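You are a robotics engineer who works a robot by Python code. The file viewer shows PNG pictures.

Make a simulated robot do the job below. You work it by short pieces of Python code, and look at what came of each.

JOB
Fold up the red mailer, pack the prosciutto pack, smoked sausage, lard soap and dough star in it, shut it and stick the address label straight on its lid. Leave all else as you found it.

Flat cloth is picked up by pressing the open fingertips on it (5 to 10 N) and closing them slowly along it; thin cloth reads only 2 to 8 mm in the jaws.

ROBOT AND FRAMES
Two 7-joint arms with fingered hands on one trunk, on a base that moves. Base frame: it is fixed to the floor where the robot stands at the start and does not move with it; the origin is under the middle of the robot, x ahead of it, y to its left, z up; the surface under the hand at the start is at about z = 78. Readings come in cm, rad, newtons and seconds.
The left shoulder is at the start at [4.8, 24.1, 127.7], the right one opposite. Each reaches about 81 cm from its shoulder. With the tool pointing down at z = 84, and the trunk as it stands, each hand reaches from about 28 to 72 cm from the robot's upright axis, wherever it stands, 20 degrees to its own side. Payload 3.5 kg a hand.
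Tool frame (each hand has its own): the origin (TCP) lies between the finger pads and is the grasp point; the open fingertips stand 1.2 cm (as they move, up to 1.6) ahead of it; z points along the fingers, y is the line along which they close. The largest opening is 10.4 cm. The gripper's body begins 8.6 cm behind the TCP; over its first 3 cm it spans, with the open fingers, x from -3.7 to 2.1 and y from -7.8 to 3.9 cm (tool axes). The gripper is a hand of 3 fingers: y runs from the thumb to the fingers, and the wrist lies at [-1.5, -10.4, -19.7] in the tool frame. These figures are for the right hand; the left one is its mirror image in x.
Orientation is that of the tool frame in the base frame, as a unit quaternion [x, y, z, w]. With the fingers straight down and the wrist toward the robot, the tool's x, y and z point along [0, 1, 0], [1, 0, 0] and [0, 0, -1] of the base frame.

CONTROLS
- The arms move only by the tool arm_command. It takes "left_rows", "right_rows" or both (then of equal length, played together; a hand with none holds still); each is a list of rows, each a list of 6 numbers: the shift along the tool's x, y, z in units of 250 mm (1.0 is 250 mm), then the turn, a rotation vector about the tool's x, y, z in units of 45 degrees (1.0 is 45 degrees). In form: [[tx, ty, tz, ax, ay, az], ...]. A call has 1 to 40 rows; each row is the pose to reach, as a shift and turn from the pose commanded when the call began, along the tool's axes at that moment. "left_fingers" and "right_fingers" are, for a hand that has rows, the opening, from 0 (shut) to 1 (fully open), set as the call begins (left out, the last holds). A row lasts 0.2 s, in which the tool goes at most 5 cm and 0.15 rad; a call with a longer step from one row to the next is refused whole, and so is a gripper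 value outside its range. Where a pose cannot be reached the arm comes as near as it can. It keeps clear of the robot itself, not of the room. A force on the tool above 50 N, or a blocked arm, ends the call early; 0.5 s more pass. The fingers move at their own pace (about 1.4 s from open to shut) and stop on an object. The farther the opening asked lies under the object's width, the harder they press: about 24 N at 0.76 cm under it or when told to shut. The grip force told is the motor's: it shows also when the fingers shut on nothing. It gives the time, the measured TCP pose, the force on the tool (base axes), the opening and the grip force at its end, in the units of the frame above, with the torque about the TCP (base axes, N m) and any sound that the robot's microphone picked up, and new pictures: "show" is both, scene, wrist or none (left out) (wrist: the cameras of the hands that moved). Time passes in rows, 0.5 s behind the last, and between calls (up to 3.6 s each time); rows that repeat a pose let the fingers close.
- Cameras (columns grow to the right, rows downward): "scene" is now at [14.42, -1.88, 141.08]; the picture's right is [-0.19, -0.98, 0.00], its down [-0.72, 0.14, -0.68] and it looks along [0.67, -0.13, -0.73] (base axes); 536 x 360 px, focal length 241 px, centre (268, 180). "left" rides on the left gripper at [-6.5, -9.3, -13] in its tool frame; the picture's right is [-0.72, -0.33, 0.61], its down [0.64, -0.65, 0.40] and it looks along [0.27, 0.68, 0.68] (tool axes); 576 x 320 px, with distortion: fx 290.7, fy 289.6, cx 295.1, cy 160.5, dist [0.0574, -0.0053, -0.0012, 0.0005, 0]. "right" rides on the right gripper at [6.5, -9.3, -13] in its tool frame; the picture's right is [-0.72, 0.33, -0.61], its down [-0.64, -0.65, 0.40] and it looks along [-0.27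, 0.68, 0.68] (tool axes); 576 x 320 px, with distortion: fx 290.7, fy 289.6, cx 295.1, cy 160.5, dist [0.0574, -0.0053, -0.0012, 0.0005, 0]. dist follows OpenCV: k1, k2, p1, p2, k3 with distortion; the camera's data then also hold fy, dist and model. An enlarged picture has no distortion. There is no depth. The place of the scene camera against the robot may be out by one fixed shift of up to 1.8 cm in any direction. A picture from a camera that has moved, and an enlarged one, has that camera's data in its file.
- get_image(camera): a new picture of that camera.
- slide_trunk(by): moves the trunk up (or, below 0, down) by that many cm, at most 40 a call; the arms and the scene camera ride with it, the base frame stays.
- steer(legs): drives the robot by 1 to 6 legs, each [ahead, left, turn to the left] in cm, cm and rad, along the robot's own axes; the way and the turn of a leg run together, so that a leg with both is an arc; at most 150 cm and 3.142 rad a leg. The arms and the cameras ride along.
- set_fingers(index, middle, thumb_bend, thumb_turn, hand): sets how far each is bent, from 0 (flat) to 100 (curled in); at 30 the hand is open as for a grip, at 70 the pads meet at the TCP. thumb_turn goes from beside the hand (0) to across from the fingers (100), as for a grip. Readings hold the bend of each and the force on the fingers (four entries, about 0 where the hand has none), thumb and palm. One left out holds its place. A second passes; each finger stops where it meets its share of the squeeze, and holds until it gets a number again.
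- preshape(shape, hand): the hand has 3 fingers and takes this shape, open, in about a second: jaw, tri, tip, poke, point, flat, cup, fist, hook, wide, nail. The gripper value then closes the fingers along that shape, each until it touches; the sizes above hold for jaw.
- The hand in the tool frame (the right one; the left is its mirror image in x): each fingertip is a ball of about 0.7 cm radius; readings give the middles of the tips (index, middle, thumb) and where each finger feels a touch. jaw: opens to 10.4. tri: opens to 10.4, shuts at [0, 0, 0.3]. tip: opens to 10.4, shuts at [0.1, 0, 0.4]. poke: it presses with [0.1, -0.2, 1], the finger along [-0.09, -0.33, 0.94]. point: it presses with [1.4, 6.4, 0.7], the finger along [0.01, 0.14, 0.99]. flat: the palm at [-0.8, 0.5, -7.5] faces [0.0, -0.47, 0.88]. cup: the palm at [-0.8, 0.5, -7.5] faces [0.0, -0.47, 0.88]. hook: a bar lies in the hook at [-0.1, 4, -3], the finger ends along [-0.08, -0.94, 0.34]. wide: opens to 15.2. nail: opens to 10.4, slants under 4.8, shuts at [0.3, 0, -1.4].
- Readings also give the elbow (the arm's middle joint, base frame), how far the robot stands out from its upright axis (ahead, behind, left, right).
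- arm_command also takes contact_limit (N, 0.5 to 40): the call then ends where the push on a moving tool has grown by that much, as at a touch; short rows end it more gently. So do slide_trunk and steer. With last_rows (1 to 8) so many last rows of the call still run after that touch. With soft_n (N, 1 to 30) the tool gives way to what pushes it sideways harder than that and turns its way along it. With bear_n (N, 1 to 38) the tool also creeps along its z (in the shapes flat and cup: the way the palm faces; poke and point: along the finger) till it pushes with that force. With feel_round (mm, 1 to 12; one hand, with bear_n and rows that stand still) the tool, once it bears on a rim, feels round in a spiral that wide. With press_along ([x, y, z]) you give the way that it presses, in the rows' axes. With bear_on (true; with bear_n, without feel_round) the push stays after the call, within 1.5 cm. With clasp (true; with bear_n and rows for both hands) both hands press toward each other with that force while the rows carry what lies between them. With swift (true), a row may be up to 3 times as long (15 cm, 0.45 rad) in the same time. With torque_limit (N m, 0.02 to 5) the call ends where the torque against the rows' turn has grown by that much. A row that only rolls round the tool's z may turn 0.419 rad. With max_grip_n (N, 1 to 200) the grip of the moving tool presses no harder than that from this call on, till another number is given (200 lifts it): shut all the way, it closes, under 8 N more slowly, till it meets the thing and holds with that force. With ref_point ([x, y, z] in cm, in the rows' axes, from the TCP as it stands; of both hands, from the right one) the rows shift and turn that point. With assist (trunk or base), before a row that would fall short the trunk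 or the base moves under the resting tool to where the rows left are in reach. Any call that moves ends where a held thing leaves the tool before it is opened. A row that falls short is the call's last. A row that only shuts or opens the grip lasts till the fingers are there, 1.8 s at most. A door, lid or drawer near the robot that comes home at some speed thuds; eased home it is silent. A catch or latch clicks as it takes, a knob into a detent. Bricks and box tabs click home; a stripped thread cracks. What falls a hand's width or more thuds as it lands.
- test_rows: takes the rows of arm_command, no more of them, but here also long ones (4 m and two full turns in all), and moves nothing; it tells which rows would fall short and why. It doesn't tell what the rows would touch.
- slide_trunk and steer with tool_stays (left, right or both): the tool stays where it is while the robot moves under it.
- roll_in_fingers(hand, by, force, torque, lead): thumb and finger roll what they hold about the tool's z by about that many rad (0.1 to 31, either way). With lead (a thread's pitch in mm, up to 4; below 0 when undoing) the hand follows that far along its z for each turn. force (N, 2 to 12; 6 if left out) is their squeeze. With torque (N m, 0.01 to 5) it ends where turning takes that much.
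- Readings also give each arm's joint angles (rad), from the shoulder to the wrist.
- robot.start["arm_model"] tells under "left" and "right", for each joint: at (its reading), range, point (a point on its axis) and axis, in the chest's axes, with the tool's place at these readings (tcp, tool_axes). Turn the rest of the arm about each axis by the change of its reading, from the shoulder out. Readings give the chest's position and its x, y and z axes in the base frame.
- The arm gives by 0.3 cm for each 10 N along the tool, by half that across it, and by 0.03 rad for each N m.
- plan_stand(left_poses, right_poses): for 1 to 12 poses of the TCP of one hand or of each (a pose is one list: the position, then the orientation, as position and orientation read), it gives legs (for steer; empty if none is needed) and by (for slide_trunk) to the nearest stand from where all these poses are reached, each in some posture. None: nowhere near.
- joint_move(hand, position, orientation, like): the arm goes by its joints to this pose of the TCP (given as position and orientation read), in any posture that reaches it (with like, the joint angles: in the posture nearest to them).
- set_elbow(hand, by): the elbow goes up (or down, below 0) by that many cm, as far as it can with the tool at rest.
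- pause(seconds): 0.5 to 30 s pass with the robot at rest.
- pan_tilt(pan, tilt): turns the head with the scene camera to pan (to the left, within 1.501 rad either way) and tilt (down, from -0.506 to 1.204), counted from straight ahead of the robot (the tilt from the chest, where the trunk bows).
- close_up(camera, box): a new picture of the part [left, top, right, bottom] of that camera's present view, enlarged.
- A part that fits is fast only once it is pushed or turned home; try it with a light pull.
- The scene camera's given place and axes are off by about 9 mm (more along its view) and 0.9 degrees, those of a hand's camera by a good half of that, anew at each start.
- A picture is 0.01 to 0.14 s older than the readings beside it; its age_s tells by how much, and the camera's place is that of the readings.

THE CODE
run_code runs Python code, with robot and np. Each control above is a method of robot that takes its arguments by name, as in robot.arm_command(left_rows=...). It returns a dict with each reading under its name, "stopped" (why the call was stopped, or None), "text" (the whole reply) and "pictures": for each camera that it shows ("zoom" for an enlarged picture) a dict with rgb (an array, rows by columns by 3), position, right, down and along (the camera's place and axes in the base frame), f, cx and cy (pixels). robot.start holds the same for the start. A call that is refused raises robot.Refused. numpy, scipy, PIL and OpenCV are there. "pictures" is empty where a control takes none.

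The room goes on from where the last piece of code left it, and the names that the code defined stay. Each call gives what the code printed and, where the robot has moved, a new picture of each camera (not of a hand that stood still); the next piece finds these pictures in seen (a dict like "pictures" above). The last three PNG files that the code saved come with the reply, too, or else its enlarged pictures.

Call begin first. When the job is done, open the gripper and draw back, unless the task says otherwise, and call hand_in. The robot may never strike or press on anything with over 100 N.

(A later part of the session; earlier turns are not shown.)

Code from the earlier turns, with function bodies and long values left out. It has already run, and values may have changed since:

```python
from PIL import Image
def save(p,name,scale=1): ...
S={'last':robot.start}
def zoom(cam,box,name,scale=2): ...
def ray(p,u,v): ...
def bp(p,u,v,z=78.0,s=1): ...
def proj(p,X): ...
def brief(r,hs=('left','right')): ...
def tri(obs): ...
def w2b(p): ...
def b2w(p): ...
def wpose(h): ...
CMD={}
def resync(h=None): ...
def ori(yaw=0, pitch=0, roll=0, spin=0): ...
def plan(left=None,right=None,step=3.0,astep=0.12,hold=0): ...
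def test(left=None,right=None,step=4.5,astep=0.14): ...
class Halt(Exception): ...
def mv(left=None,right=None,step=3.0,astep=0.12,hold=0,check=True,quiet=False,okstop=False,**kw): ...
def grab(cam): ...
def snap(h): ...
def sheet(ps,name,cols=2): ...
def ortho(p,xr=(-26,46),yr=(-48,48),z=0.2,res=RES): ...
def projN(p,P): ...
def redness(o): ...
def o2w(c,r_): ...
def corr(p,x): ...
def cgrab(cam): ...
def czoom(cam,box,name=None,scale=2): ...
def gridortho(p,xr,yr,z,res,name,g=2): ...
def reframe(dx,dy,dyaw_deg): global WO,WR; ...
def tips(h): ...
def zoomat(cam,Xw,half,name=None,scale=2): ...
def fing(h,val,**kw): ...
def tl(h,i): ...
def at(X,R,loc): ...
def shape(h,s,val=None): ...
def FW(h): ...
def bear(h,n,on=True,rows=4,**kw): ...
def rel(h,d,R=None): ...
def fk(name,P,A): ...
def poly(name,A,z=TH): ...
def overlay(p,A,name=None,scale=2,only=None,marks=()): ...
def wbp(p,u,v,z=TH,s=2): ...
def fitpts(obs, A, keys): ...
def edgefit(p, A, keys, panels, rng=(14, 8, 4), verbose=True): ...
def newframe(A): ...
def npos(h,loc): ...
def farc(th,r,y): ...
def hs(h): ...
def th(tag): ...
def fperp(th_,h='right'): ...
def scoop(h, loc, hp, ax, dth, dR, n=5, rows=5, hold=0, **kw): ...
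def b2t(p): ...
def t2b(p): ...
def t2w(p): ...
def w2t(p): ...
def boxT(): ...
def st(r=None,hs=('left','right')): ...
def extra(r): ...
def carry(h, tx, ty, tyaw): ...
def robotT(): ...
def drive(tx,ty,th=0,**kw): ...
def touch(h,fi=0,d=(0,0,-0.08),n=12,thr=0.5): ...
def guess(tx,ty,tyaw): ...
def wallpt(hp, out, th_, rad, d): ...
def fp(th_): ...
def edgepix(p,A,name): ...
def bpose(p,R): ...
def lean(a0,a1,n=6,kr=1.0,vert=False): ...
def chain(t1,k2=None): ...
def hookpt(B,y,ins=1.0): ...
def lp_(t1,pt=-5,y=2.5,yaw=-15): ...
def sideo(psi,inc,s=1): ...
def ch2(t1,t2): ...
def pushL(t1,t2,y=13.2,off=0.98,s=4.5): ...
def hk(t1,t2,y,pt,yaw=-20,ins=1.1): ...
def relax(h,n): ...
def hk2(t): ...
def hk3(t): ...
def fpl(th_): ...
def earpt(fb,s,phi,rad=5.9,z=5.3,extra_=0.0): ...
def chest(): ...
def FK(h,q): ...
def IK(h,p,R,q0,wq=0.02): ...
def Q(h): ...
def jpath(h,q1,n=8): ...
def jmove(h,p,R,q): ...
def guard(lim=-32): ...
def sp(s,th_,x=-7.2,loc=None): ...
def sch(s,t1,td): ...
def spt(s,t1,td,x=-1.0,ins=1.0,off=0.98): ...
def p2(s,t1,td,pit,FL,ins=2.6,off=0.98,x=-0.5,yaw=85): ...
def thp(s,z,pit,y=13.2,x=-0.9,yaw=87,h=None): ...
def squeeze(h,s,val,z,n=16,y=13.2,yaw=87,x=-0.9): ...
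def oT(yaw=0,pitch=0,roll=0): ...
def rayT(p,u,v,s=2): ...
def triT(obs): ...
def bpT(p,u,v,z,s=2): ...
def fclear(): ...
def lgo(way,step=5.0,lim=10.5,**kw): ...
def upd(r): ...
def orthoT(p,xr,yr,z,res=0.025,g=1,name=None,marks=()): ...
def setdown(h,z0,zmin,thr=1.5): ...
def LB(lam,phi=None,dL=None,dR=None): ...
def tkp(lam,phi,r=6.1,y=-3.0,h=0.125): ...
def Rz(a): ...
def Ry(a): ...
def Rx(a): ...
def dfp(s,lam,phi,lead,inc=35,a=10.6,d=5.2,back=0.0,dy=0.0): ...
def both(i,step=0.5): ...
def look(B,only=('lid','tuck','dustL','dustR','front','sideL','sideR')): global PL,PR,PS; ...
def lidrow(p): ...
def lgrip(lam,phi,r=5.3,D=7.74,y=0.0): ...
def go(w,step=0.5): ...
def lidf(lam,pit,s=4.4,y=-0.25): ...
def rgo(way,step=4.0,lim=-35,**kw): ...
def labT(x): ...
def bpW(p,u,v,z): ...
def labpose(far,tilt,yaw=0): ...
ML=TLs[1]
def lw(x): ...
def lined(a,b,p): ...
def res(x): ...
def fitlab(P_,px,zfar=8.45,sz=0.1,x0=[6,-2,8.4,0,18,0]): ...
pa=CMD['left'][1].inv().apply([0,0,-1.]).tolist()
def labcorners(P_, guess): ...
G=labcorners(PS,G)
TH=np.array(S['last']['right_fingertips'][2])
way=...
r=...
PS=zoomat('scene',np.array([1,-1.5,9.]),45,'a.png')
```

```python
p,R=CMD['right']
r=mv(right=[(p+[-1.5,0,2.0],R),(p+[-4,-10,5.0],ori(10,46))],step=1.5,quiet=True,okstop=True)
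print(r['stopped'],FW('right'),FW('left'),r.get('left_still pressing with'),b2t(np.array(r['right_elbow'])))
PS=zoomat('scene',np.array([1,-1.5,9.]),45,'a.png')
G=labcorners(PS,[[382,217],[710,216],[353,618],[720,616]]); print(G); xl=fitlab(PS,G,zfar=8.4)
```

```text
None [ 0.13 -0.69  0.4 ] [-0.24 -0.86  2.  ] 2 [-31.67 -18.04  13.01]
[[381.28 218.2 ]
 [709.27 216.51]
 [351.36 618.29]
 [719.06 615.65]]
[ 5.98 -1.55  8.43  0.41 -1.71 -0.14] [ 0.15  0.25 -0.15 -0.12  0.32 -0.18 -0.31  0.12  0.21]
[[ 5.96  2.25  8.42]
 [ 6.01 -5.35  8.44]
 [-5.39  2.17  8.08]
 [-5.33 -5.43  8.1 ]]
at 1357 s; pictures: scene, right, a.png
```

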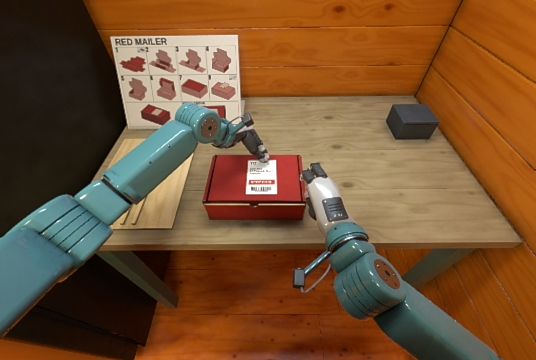

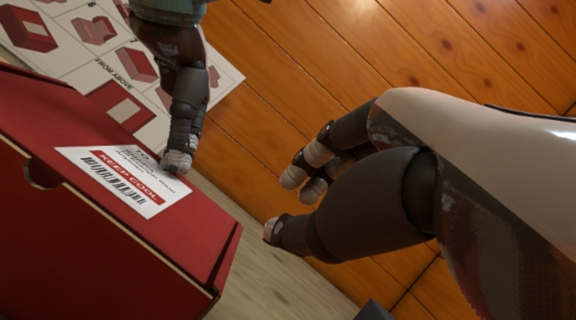

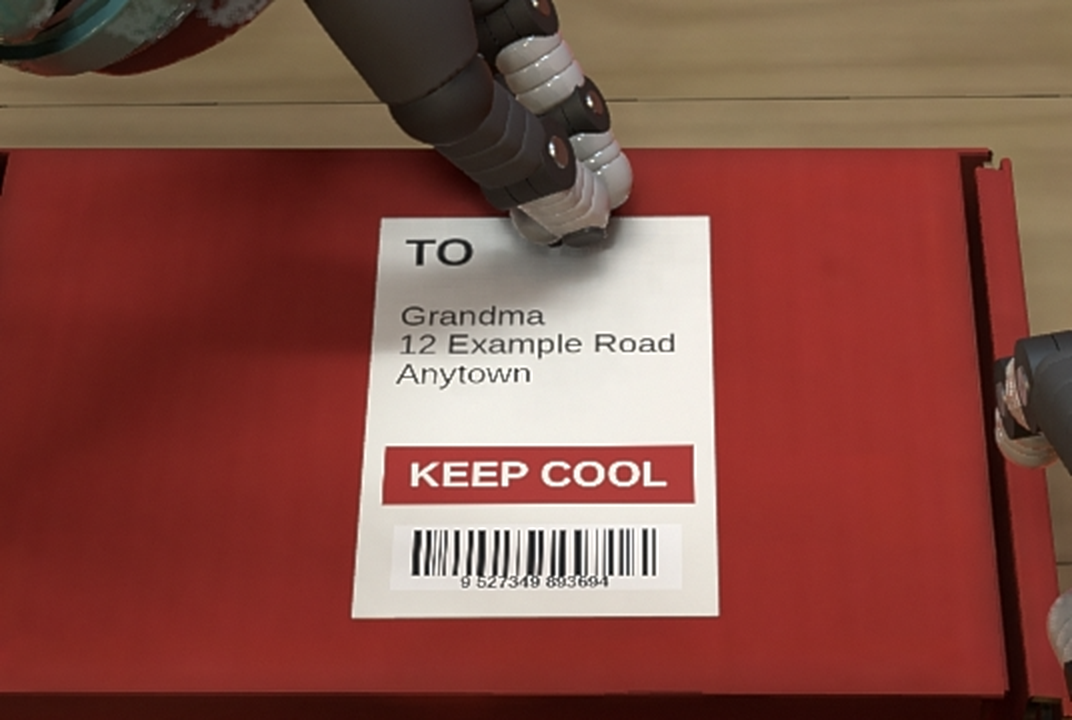

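```python
r=bear('left',8,on=False,rows=10,press_along=pa,quiet=True); print(r['left_mean force'],tips('left')[1],r['stopped'])
Rl=CMD['left'][1]
def ltip(x,y,z): return at([x,y,z],Rl,ML)
def pressat(x,y,n=8,rows=12):
    t=tips('left')[1]
    zl=8.43-(6-x)*0.03+0.75
    mv(left=[ltip(t[0],t[1],t[2]+1.0),ltip(x,y,zl+1.0),ltip(x,y,zl+0.15)],step=1.0,quiet=True,hold=1)
    r=bear('left',n,on=False,rows=rows,press_along=pa,quiet=True)
    print((x,y),r.get('left_mean force'),FW('left'),tips('left')[1],r['stopped'],'fc',round(fclear(),1),[l for l in r['text'].split('\n') if 'sound' in l or 'heard' in l])
    return r
pressat(0.3,-1.6)
PS=zoomat('scene',np.array([1,-1.5,9.]),55,'a.png')
```

```text
[0.86, -0.53, 6.64] [ 5.28 -1.69  9.19] None
(0.3, -1.6) [1.36, -0.25, 7.3] [1.24 0.44 7.1 ] [ 0.2  -1.36  9.04] None fc 24.4 []
at 1364 s; pictures: scene, left, a.png
```

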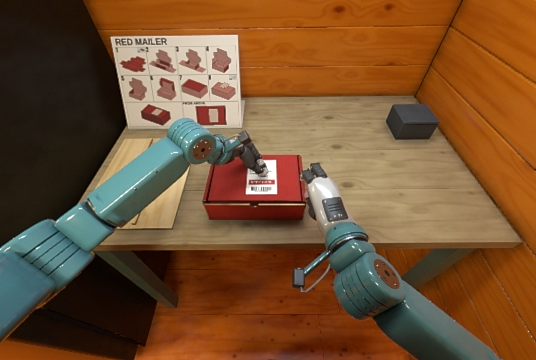

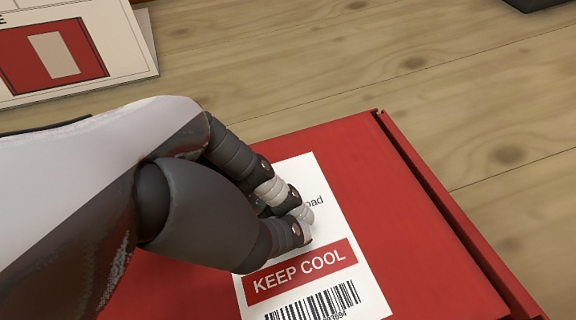

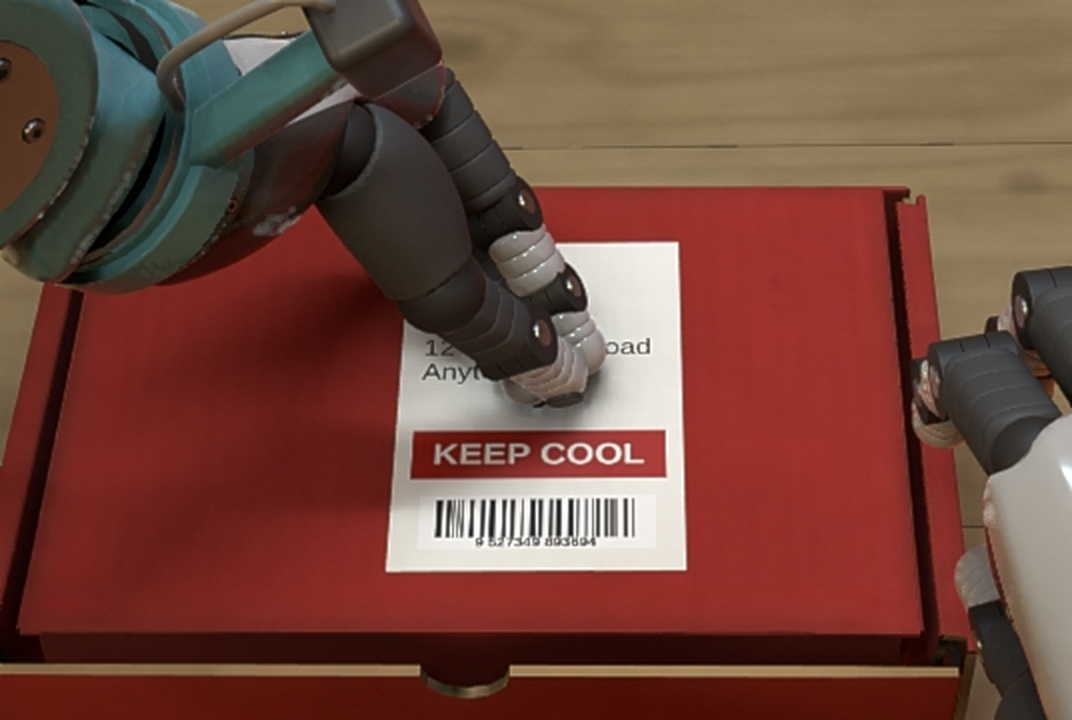

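```python
for x,y in [(0.3,1.0),(-4.2,1.0),(-4.2,-1.6),(-4.2,-4.2),(0.3,-4.2),(4.8,-4.2),(4.8,1.0)]:
    r=pressat(x,y,9,rows=10)
    if r['stopped']: break
PS=zoomat('scene',np.array([1,-1.5,9.]),55,'a.png')
```

```text
(0.3, 1.0) [0.8, -1.54, 7.72] [ 1.01 -1.03  9.3 ] [-0.15  1.08  8.97] None fc 22.7 []
(-4.2, 1.0) [1.27, -0.34, 7.6] [ 0.82 -0.56 10.  ] [-4.23  1.08  8.73] None fc 20.8 []
(-4.2, -1.6) [0.62, -1.34, 7.81] [ 1.69 -1.41  9.1 ] [-4.62 -1.54  8.93] None fc 22.6 []
(-4.2, -4.2) [0.83, -1.53, 7.83] [ 1.21 -0.48  8.4 ] [-4.48 -4.08  8.82] None fc 24.7 []
(0.3, -4.2) [0.98, -0.95, 7.72] [ 1.45 -1.76  8.7 ] [-0.04 -4.13  8.91] None fc 26.8 []
(4.8, -4.2) [0.8, -1.34, 7.99] [ 1.02 -1.64  9.2 ] [ 4.71 -4.11  8.98] None fc 29.5 []
(4.8, 1.0) [1.1, -0.03, 7.67] [0.69 0.64 9.8 ] [4.55 1.17 8.92] None fc 26.0 []
at 1394 s; pictures: scene, left, a.png
```

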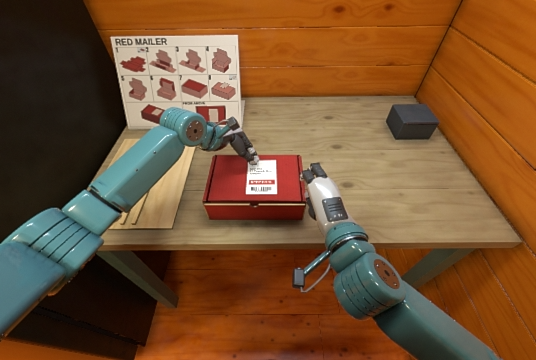

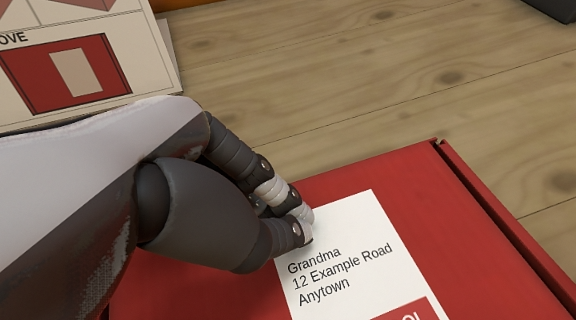

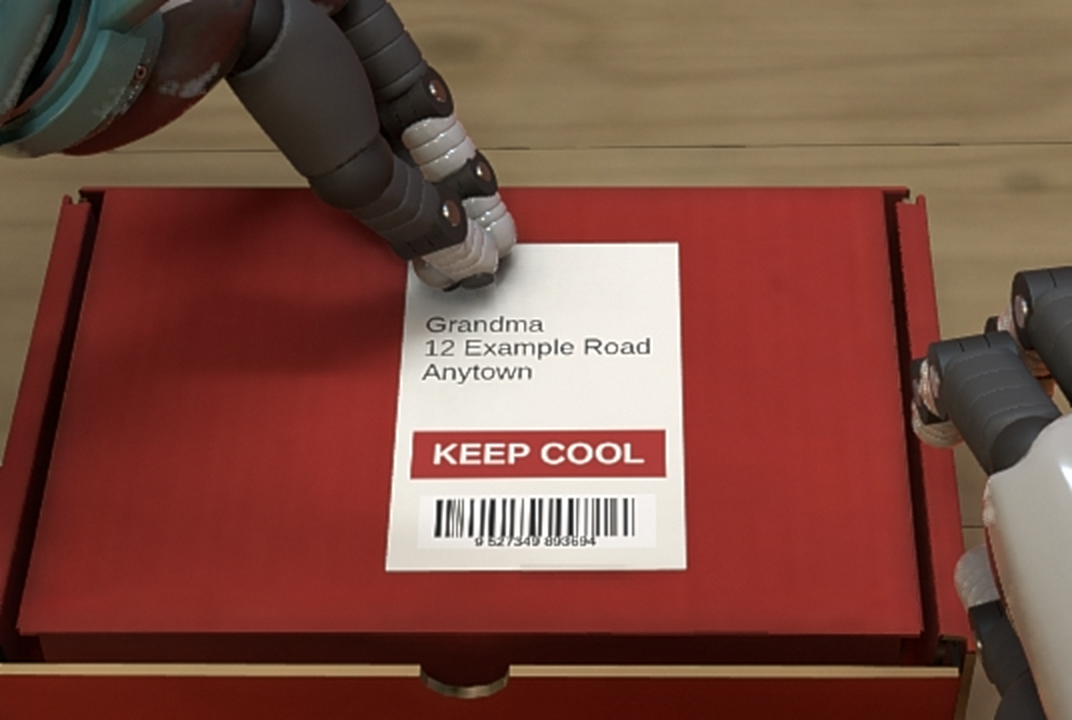

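```python
pressat(-0.5,-1.6,2,rows=6)
P0=zoomat('scene',np.array([1,-1.5,9.]),45,'a.png')
p,R=CMD['left']
r=mv(left=[(p+[0,-1.2,0],R)],step=0.15,check=False,okstop=True,bear_n=2,press_along=pa,quiet=True)
print(FW('left'),tips('left')[1],r['stopped'])
P1=zoomat('scene',np.array([1,-1.5,9.]),45,'b.png')
```

```text
(-0.5, -1.6) [0.18, -0.19, 1.5] [ 0.64 -0.69  2.8 ] [-0.89 -1.53  8.92] None fc 24.8 []
[0.57 0.21 1.1 ] [-0.93 -2.63  8.98] None
at 1400 s; pictures: scene, left, a.png, b.png
```

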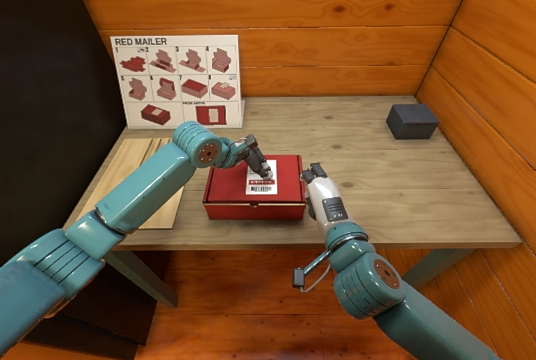

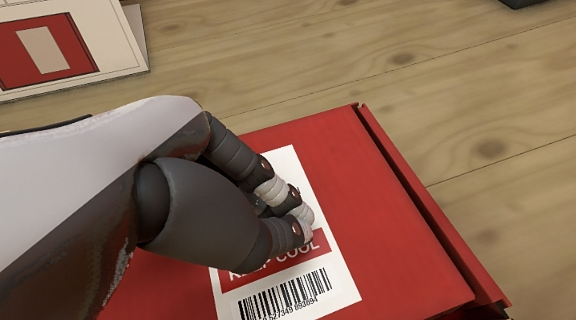

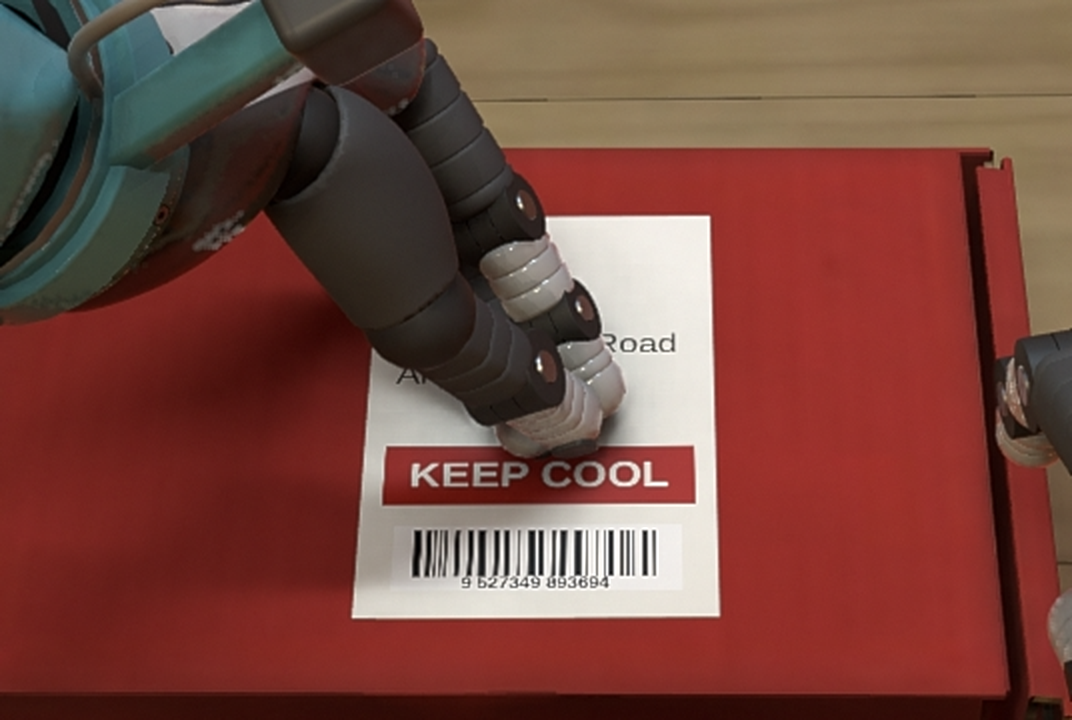

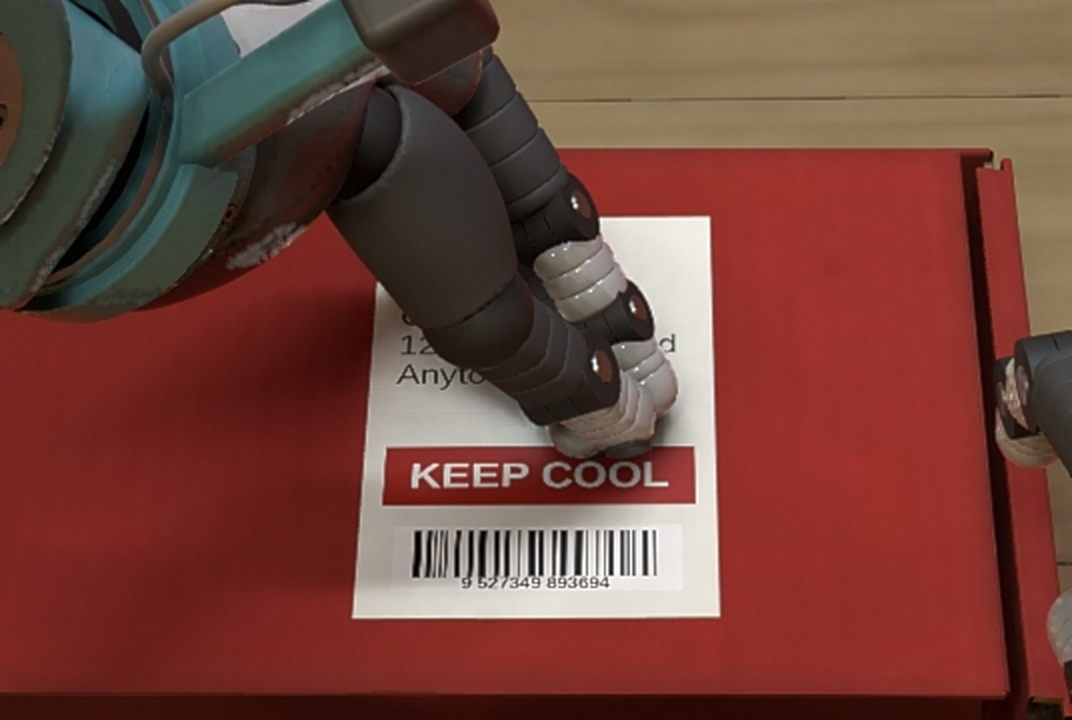

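```python
pressat(0.5,-1.7,13,rows=12)
t=tips('left')[1]
mv(left=[ltip(t[0],t[1],t[2]+3),ltip(t[0]-1,t[1]+4,t[2]+7)],step=1.5,quiet=True)
print(fclear())
PS=zoomat('scene',np.array([0,0,6.]),62,'a.png')
```

```text
(0.5, -1.7) [0.82, -0.78, 10.94] [ 2.   -0.34 12.8 ] [ 0.12 -1.69  9.1 ] None fc 25.6 []
21.977839790418273
at 1406 s; pictures: scene, left, a.png
```

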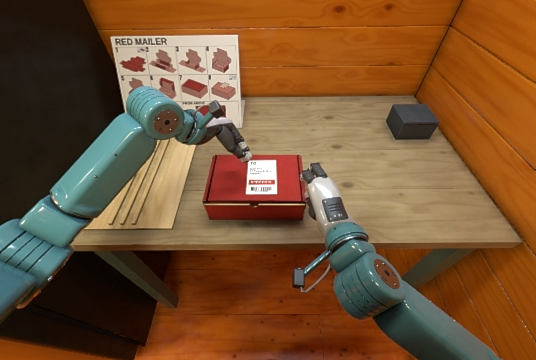

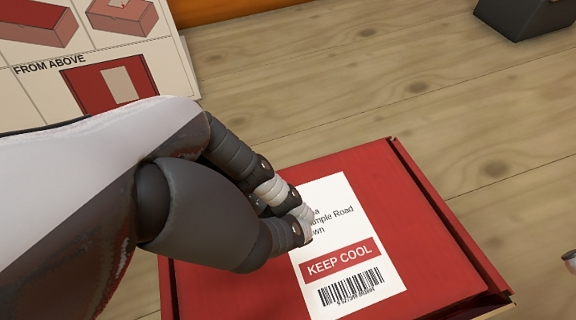

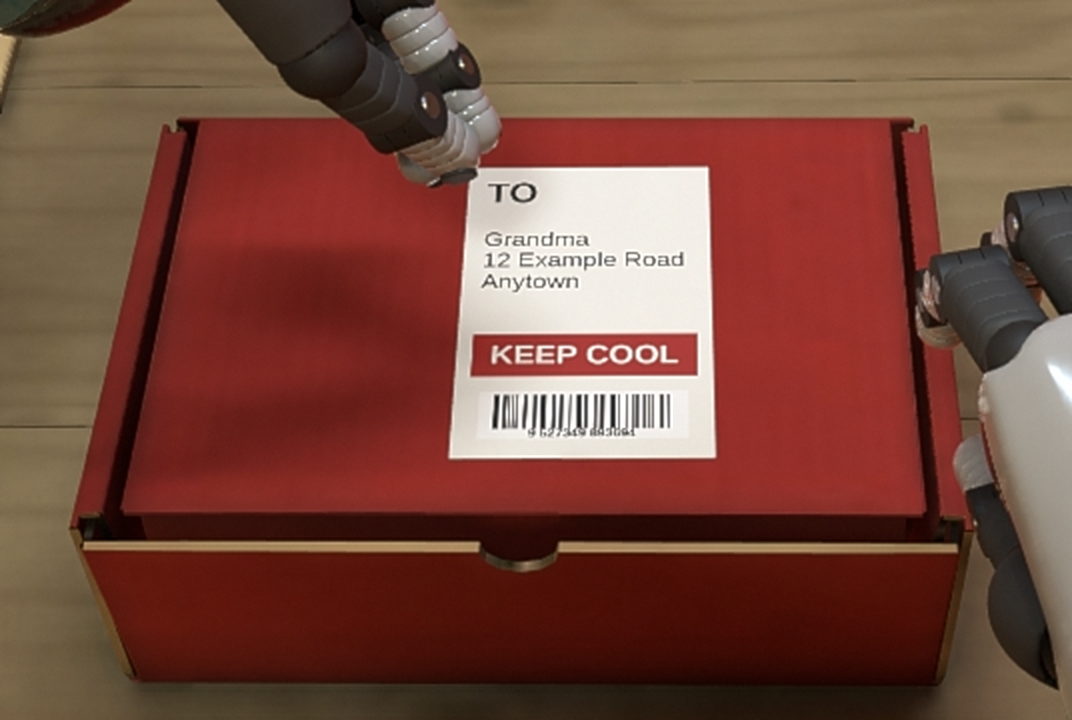

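```python
czoom('left',[0,0,230,128],'a.png')
zoomat('right',np.array([-7.5,0,6.]),200,'b.png')
zoomat('scene',np.array([-6,10,7.]),22,'c.png')
```

```text
at 1406 s; pictures: a.png, b.png, c.png
```

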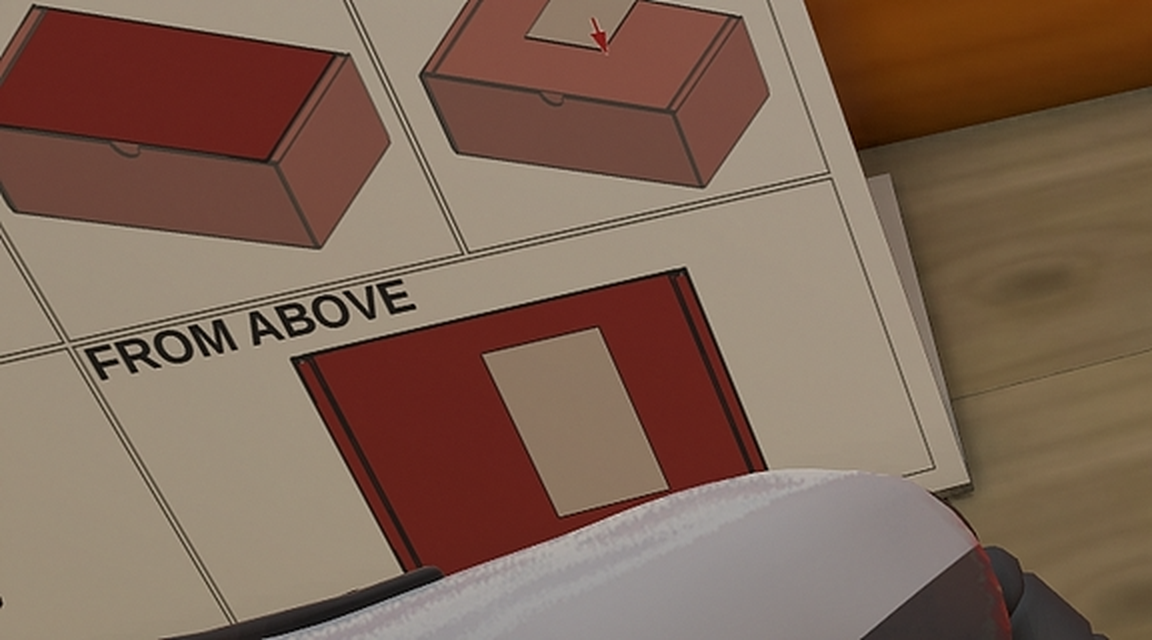

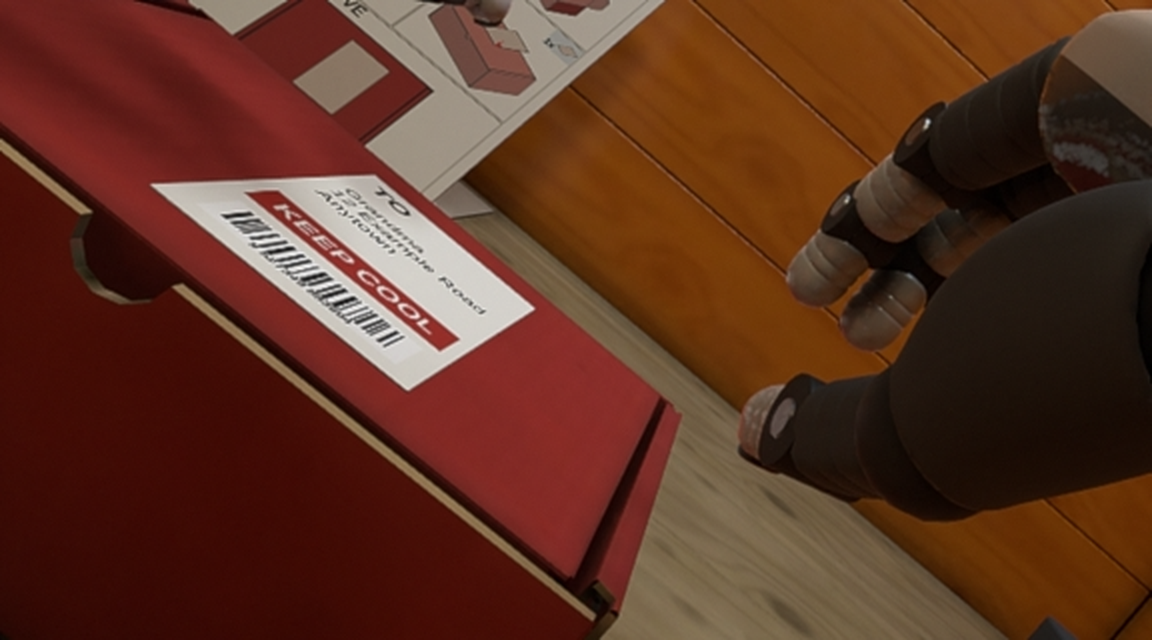

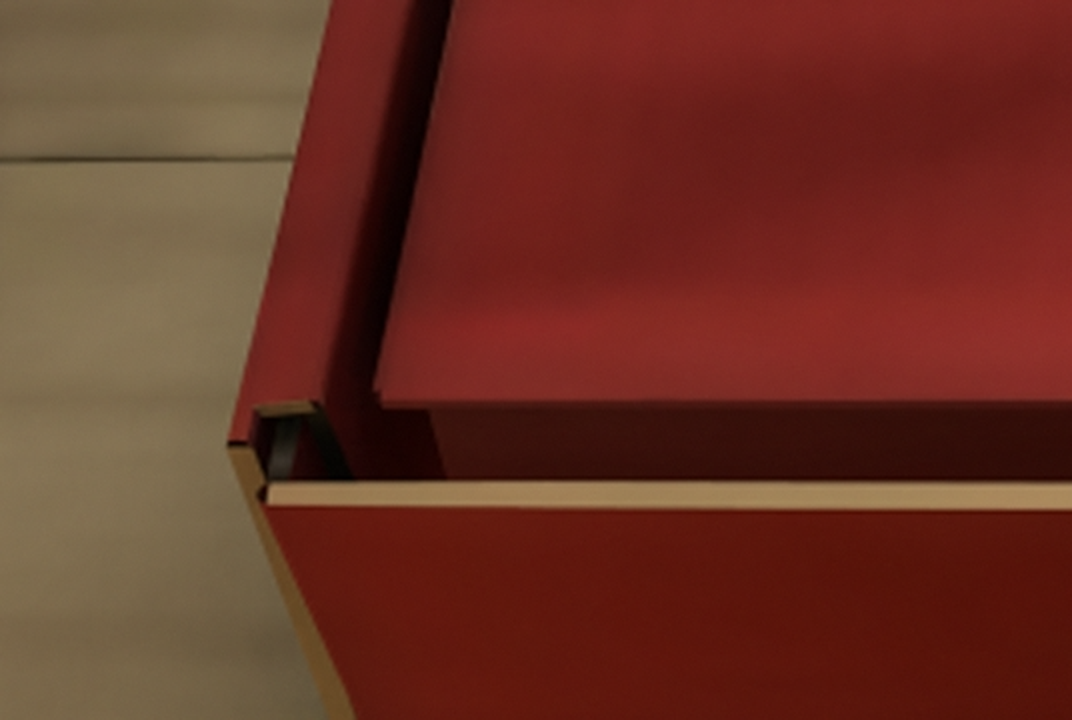

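```python
p,R=CMD['right']
rgo([(p+[-3,-8,6],R)],step=3)
fing('right',1.0,max_grip_n=200)
p,R=CMD['left']
lgo([(p+[-4,6,6],R)],step=3)
fing('left',1.0,max_grip_n=200)
print(wpose('left')[0],wpose('right')[0],fclear())
```

```text
right hand would fall short: row 3 (row 3: joint 4 at its end (1 is at the shoulder); short by 3.4 cm and 0.0 rad; the last pose is in reach with the trunk moved by 5.0 cm; with assist the robot looks for a place from which the rows are in reach)
Traceback (most recent call last):
  File "code228", line 2, in <module>
    rgo([(p+[-3,-8,6],R)],step=3)
    ~~~^^^^^^^^^^^^^^^^^^^^^^^^^^
  File "code191", line 3, in rgo
    if not t.startswith('every row is in reach'): print(t); raise Halt('reach')
                                                            ^^^^^^^^^^^^^^^^^^^
Halt: reach
at 1406 s; pictures: scene
```

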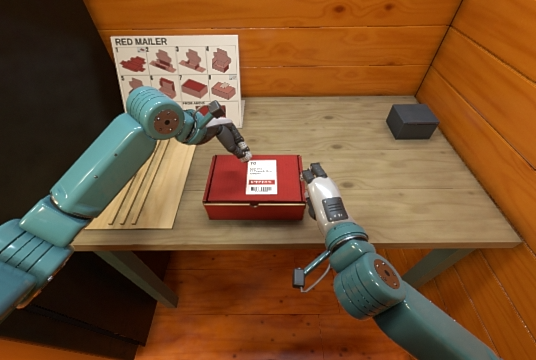

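```python
p,R=CMD['right']
rgo([(p+[2,-10,1],R)],step=3)
p,R=CMD['left']
lgo([(p+[-2,5,2],R)],step=3)
r=upd(robot.slide_trunk(by=10)); print(r['stopped'],r['text'][:200]); resync()
fing('right',1.0,max_grip_n=200); fing('left',1.0,max_grip_n=200)
print(wpose('left')[0],wpose('right')[0],fclear(),b2t(np.array(S['last']['right_elbow'])))
r=upd(robot.pause(seconds=15)); print(r['left_mean force'],r['right_mean force'],r['left_width'],r['right_width'],[l for l in r['text'].split('\n') if 'sound' in l or 'click' in l])
PS=zoomat('scene',np.array([0,0,6.]),58,'a.png')
save(cgrab('scene'),'b.png',2); Image.fromarray(np.asarray(robot.start['pictures']['scene']['rgb']).astype(np.uint8)).resize((1072,720),Image.BICUBIC).save('c.png')
```

```text
t 1408.3 stopped: None
  r [ -8.33 -21.93  15.79] dp [ 0.01 -0.16 -0.12] da 0.3 F [ 0.5  0.1 -0.2] w 2.2 ff [0.1, 0.0, 0.0, 0.1, 0.0, 0.0] elbT [-33. -27.  19.]
  T [ 6.4 -1.2 15.8] [ 0.14  0.78 -0.58  2.34  2.61  0.82 -2.  ] elbow y [-20, -23, -25, -27]
t 1409.7 stopped: None
  l [-2.88  6.54 18.42] dp [ 0.   -0.1  -0.45] da 0.3 F [ 0.4 -0.3  0.1] w 0.03 ff [0.0, 0.1, 0.0, 0.0, 0.1, 0.1] elbT [-15.  56.  23.]
  T [12.3 27.2 18.4] [ 0.92  0.55 -0.63  1.81  0.96 -1.35  1.  ] clear [20, 18]
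None t: 1411.5
left_position: [60.75, -0.47, 106.23]
left_orientation: [0.716, 0.626, -0.283, 0.128]
left_force: [0.8, -0.7, 0.0]
left_wrist_torque: [0.03, 0.0, -0.02]
left_width: 0.03
left_gripper_force: 
[-2.99  6.77 28.43] [ -8.28 -21.91  25.74] 20.44422219882766 [-29.31 -29.59  33.17]
[0.04, -0.02, 0.03] [0.02, -0.01, 0.0] 9.81 9.82 []
at 1434 s; pictures: scene, right, left, a.png, b.png, c.png
```

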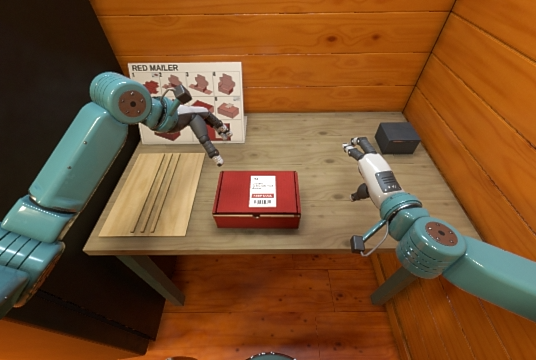

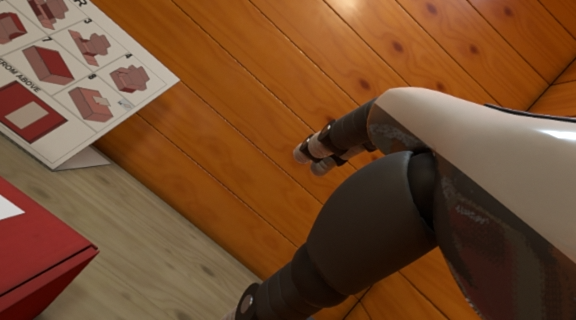

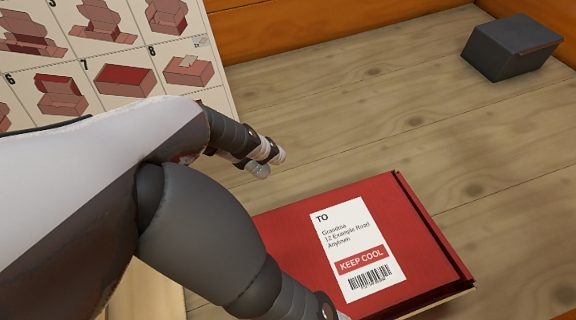

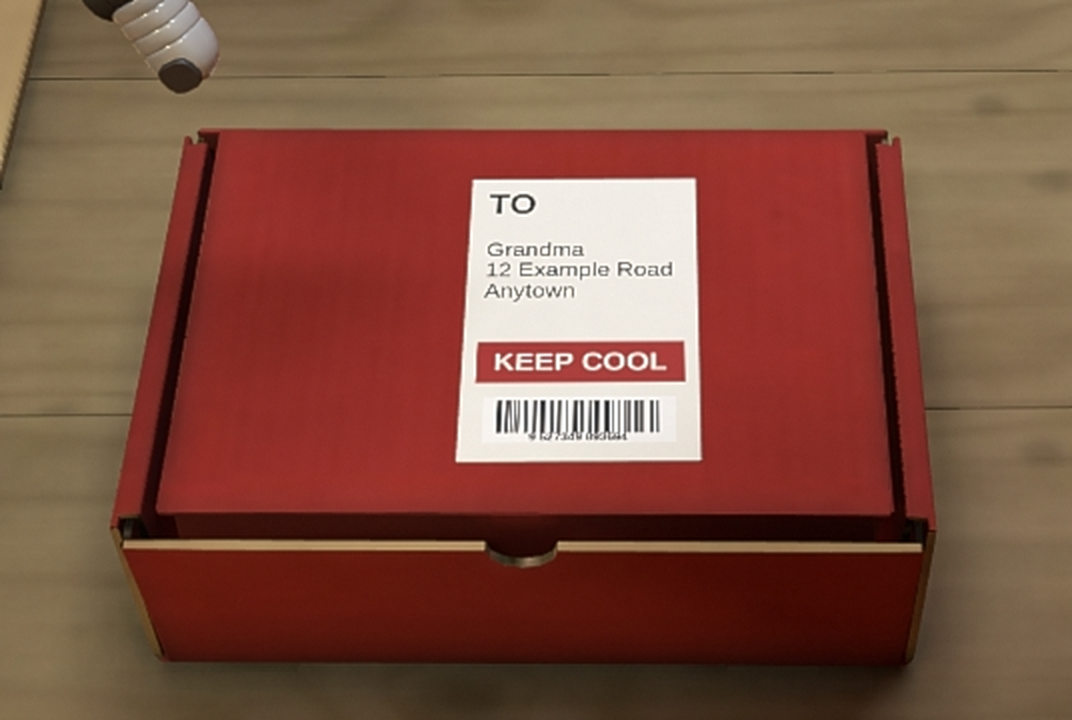

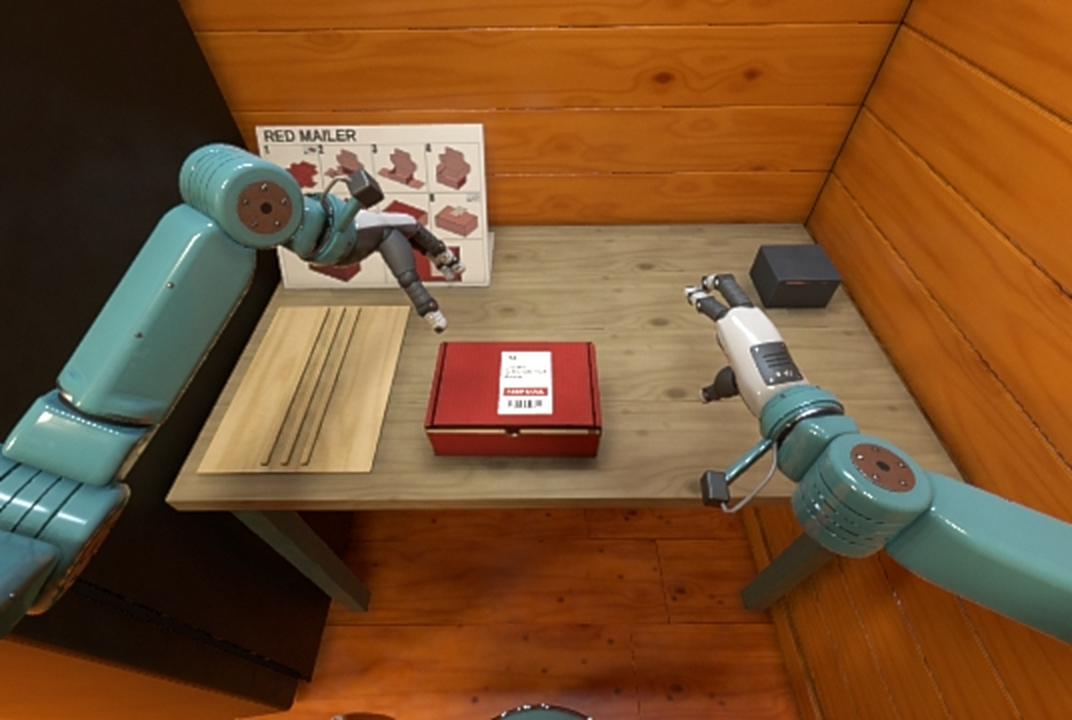

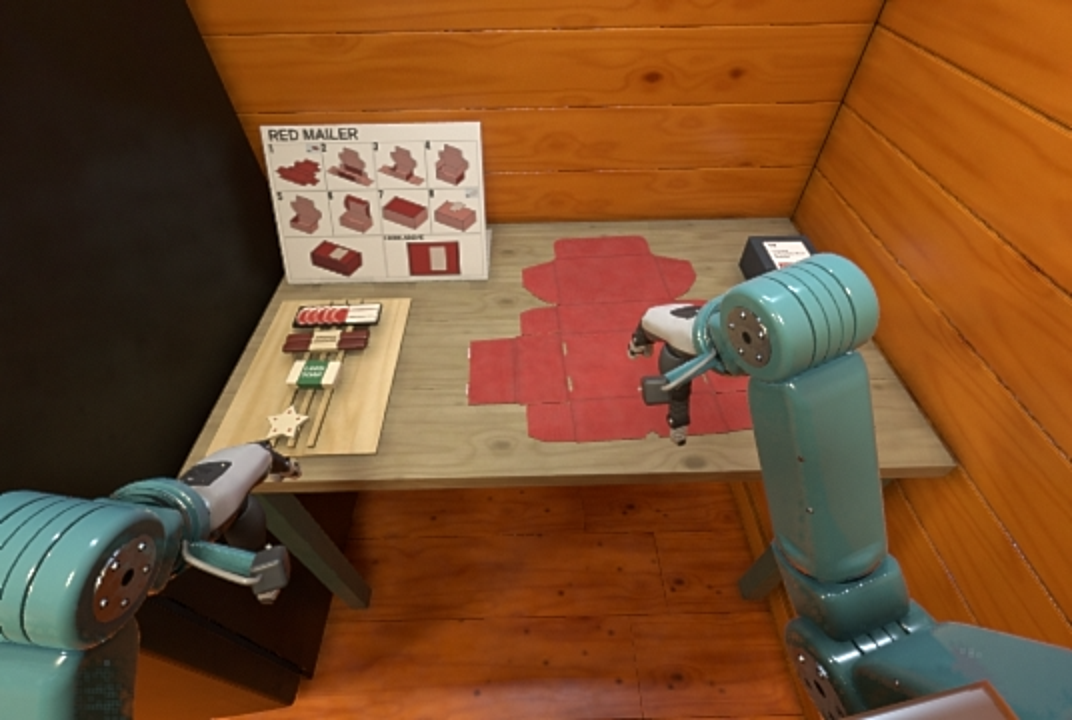

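Request:
hand_in()

```text
Handed in.
```

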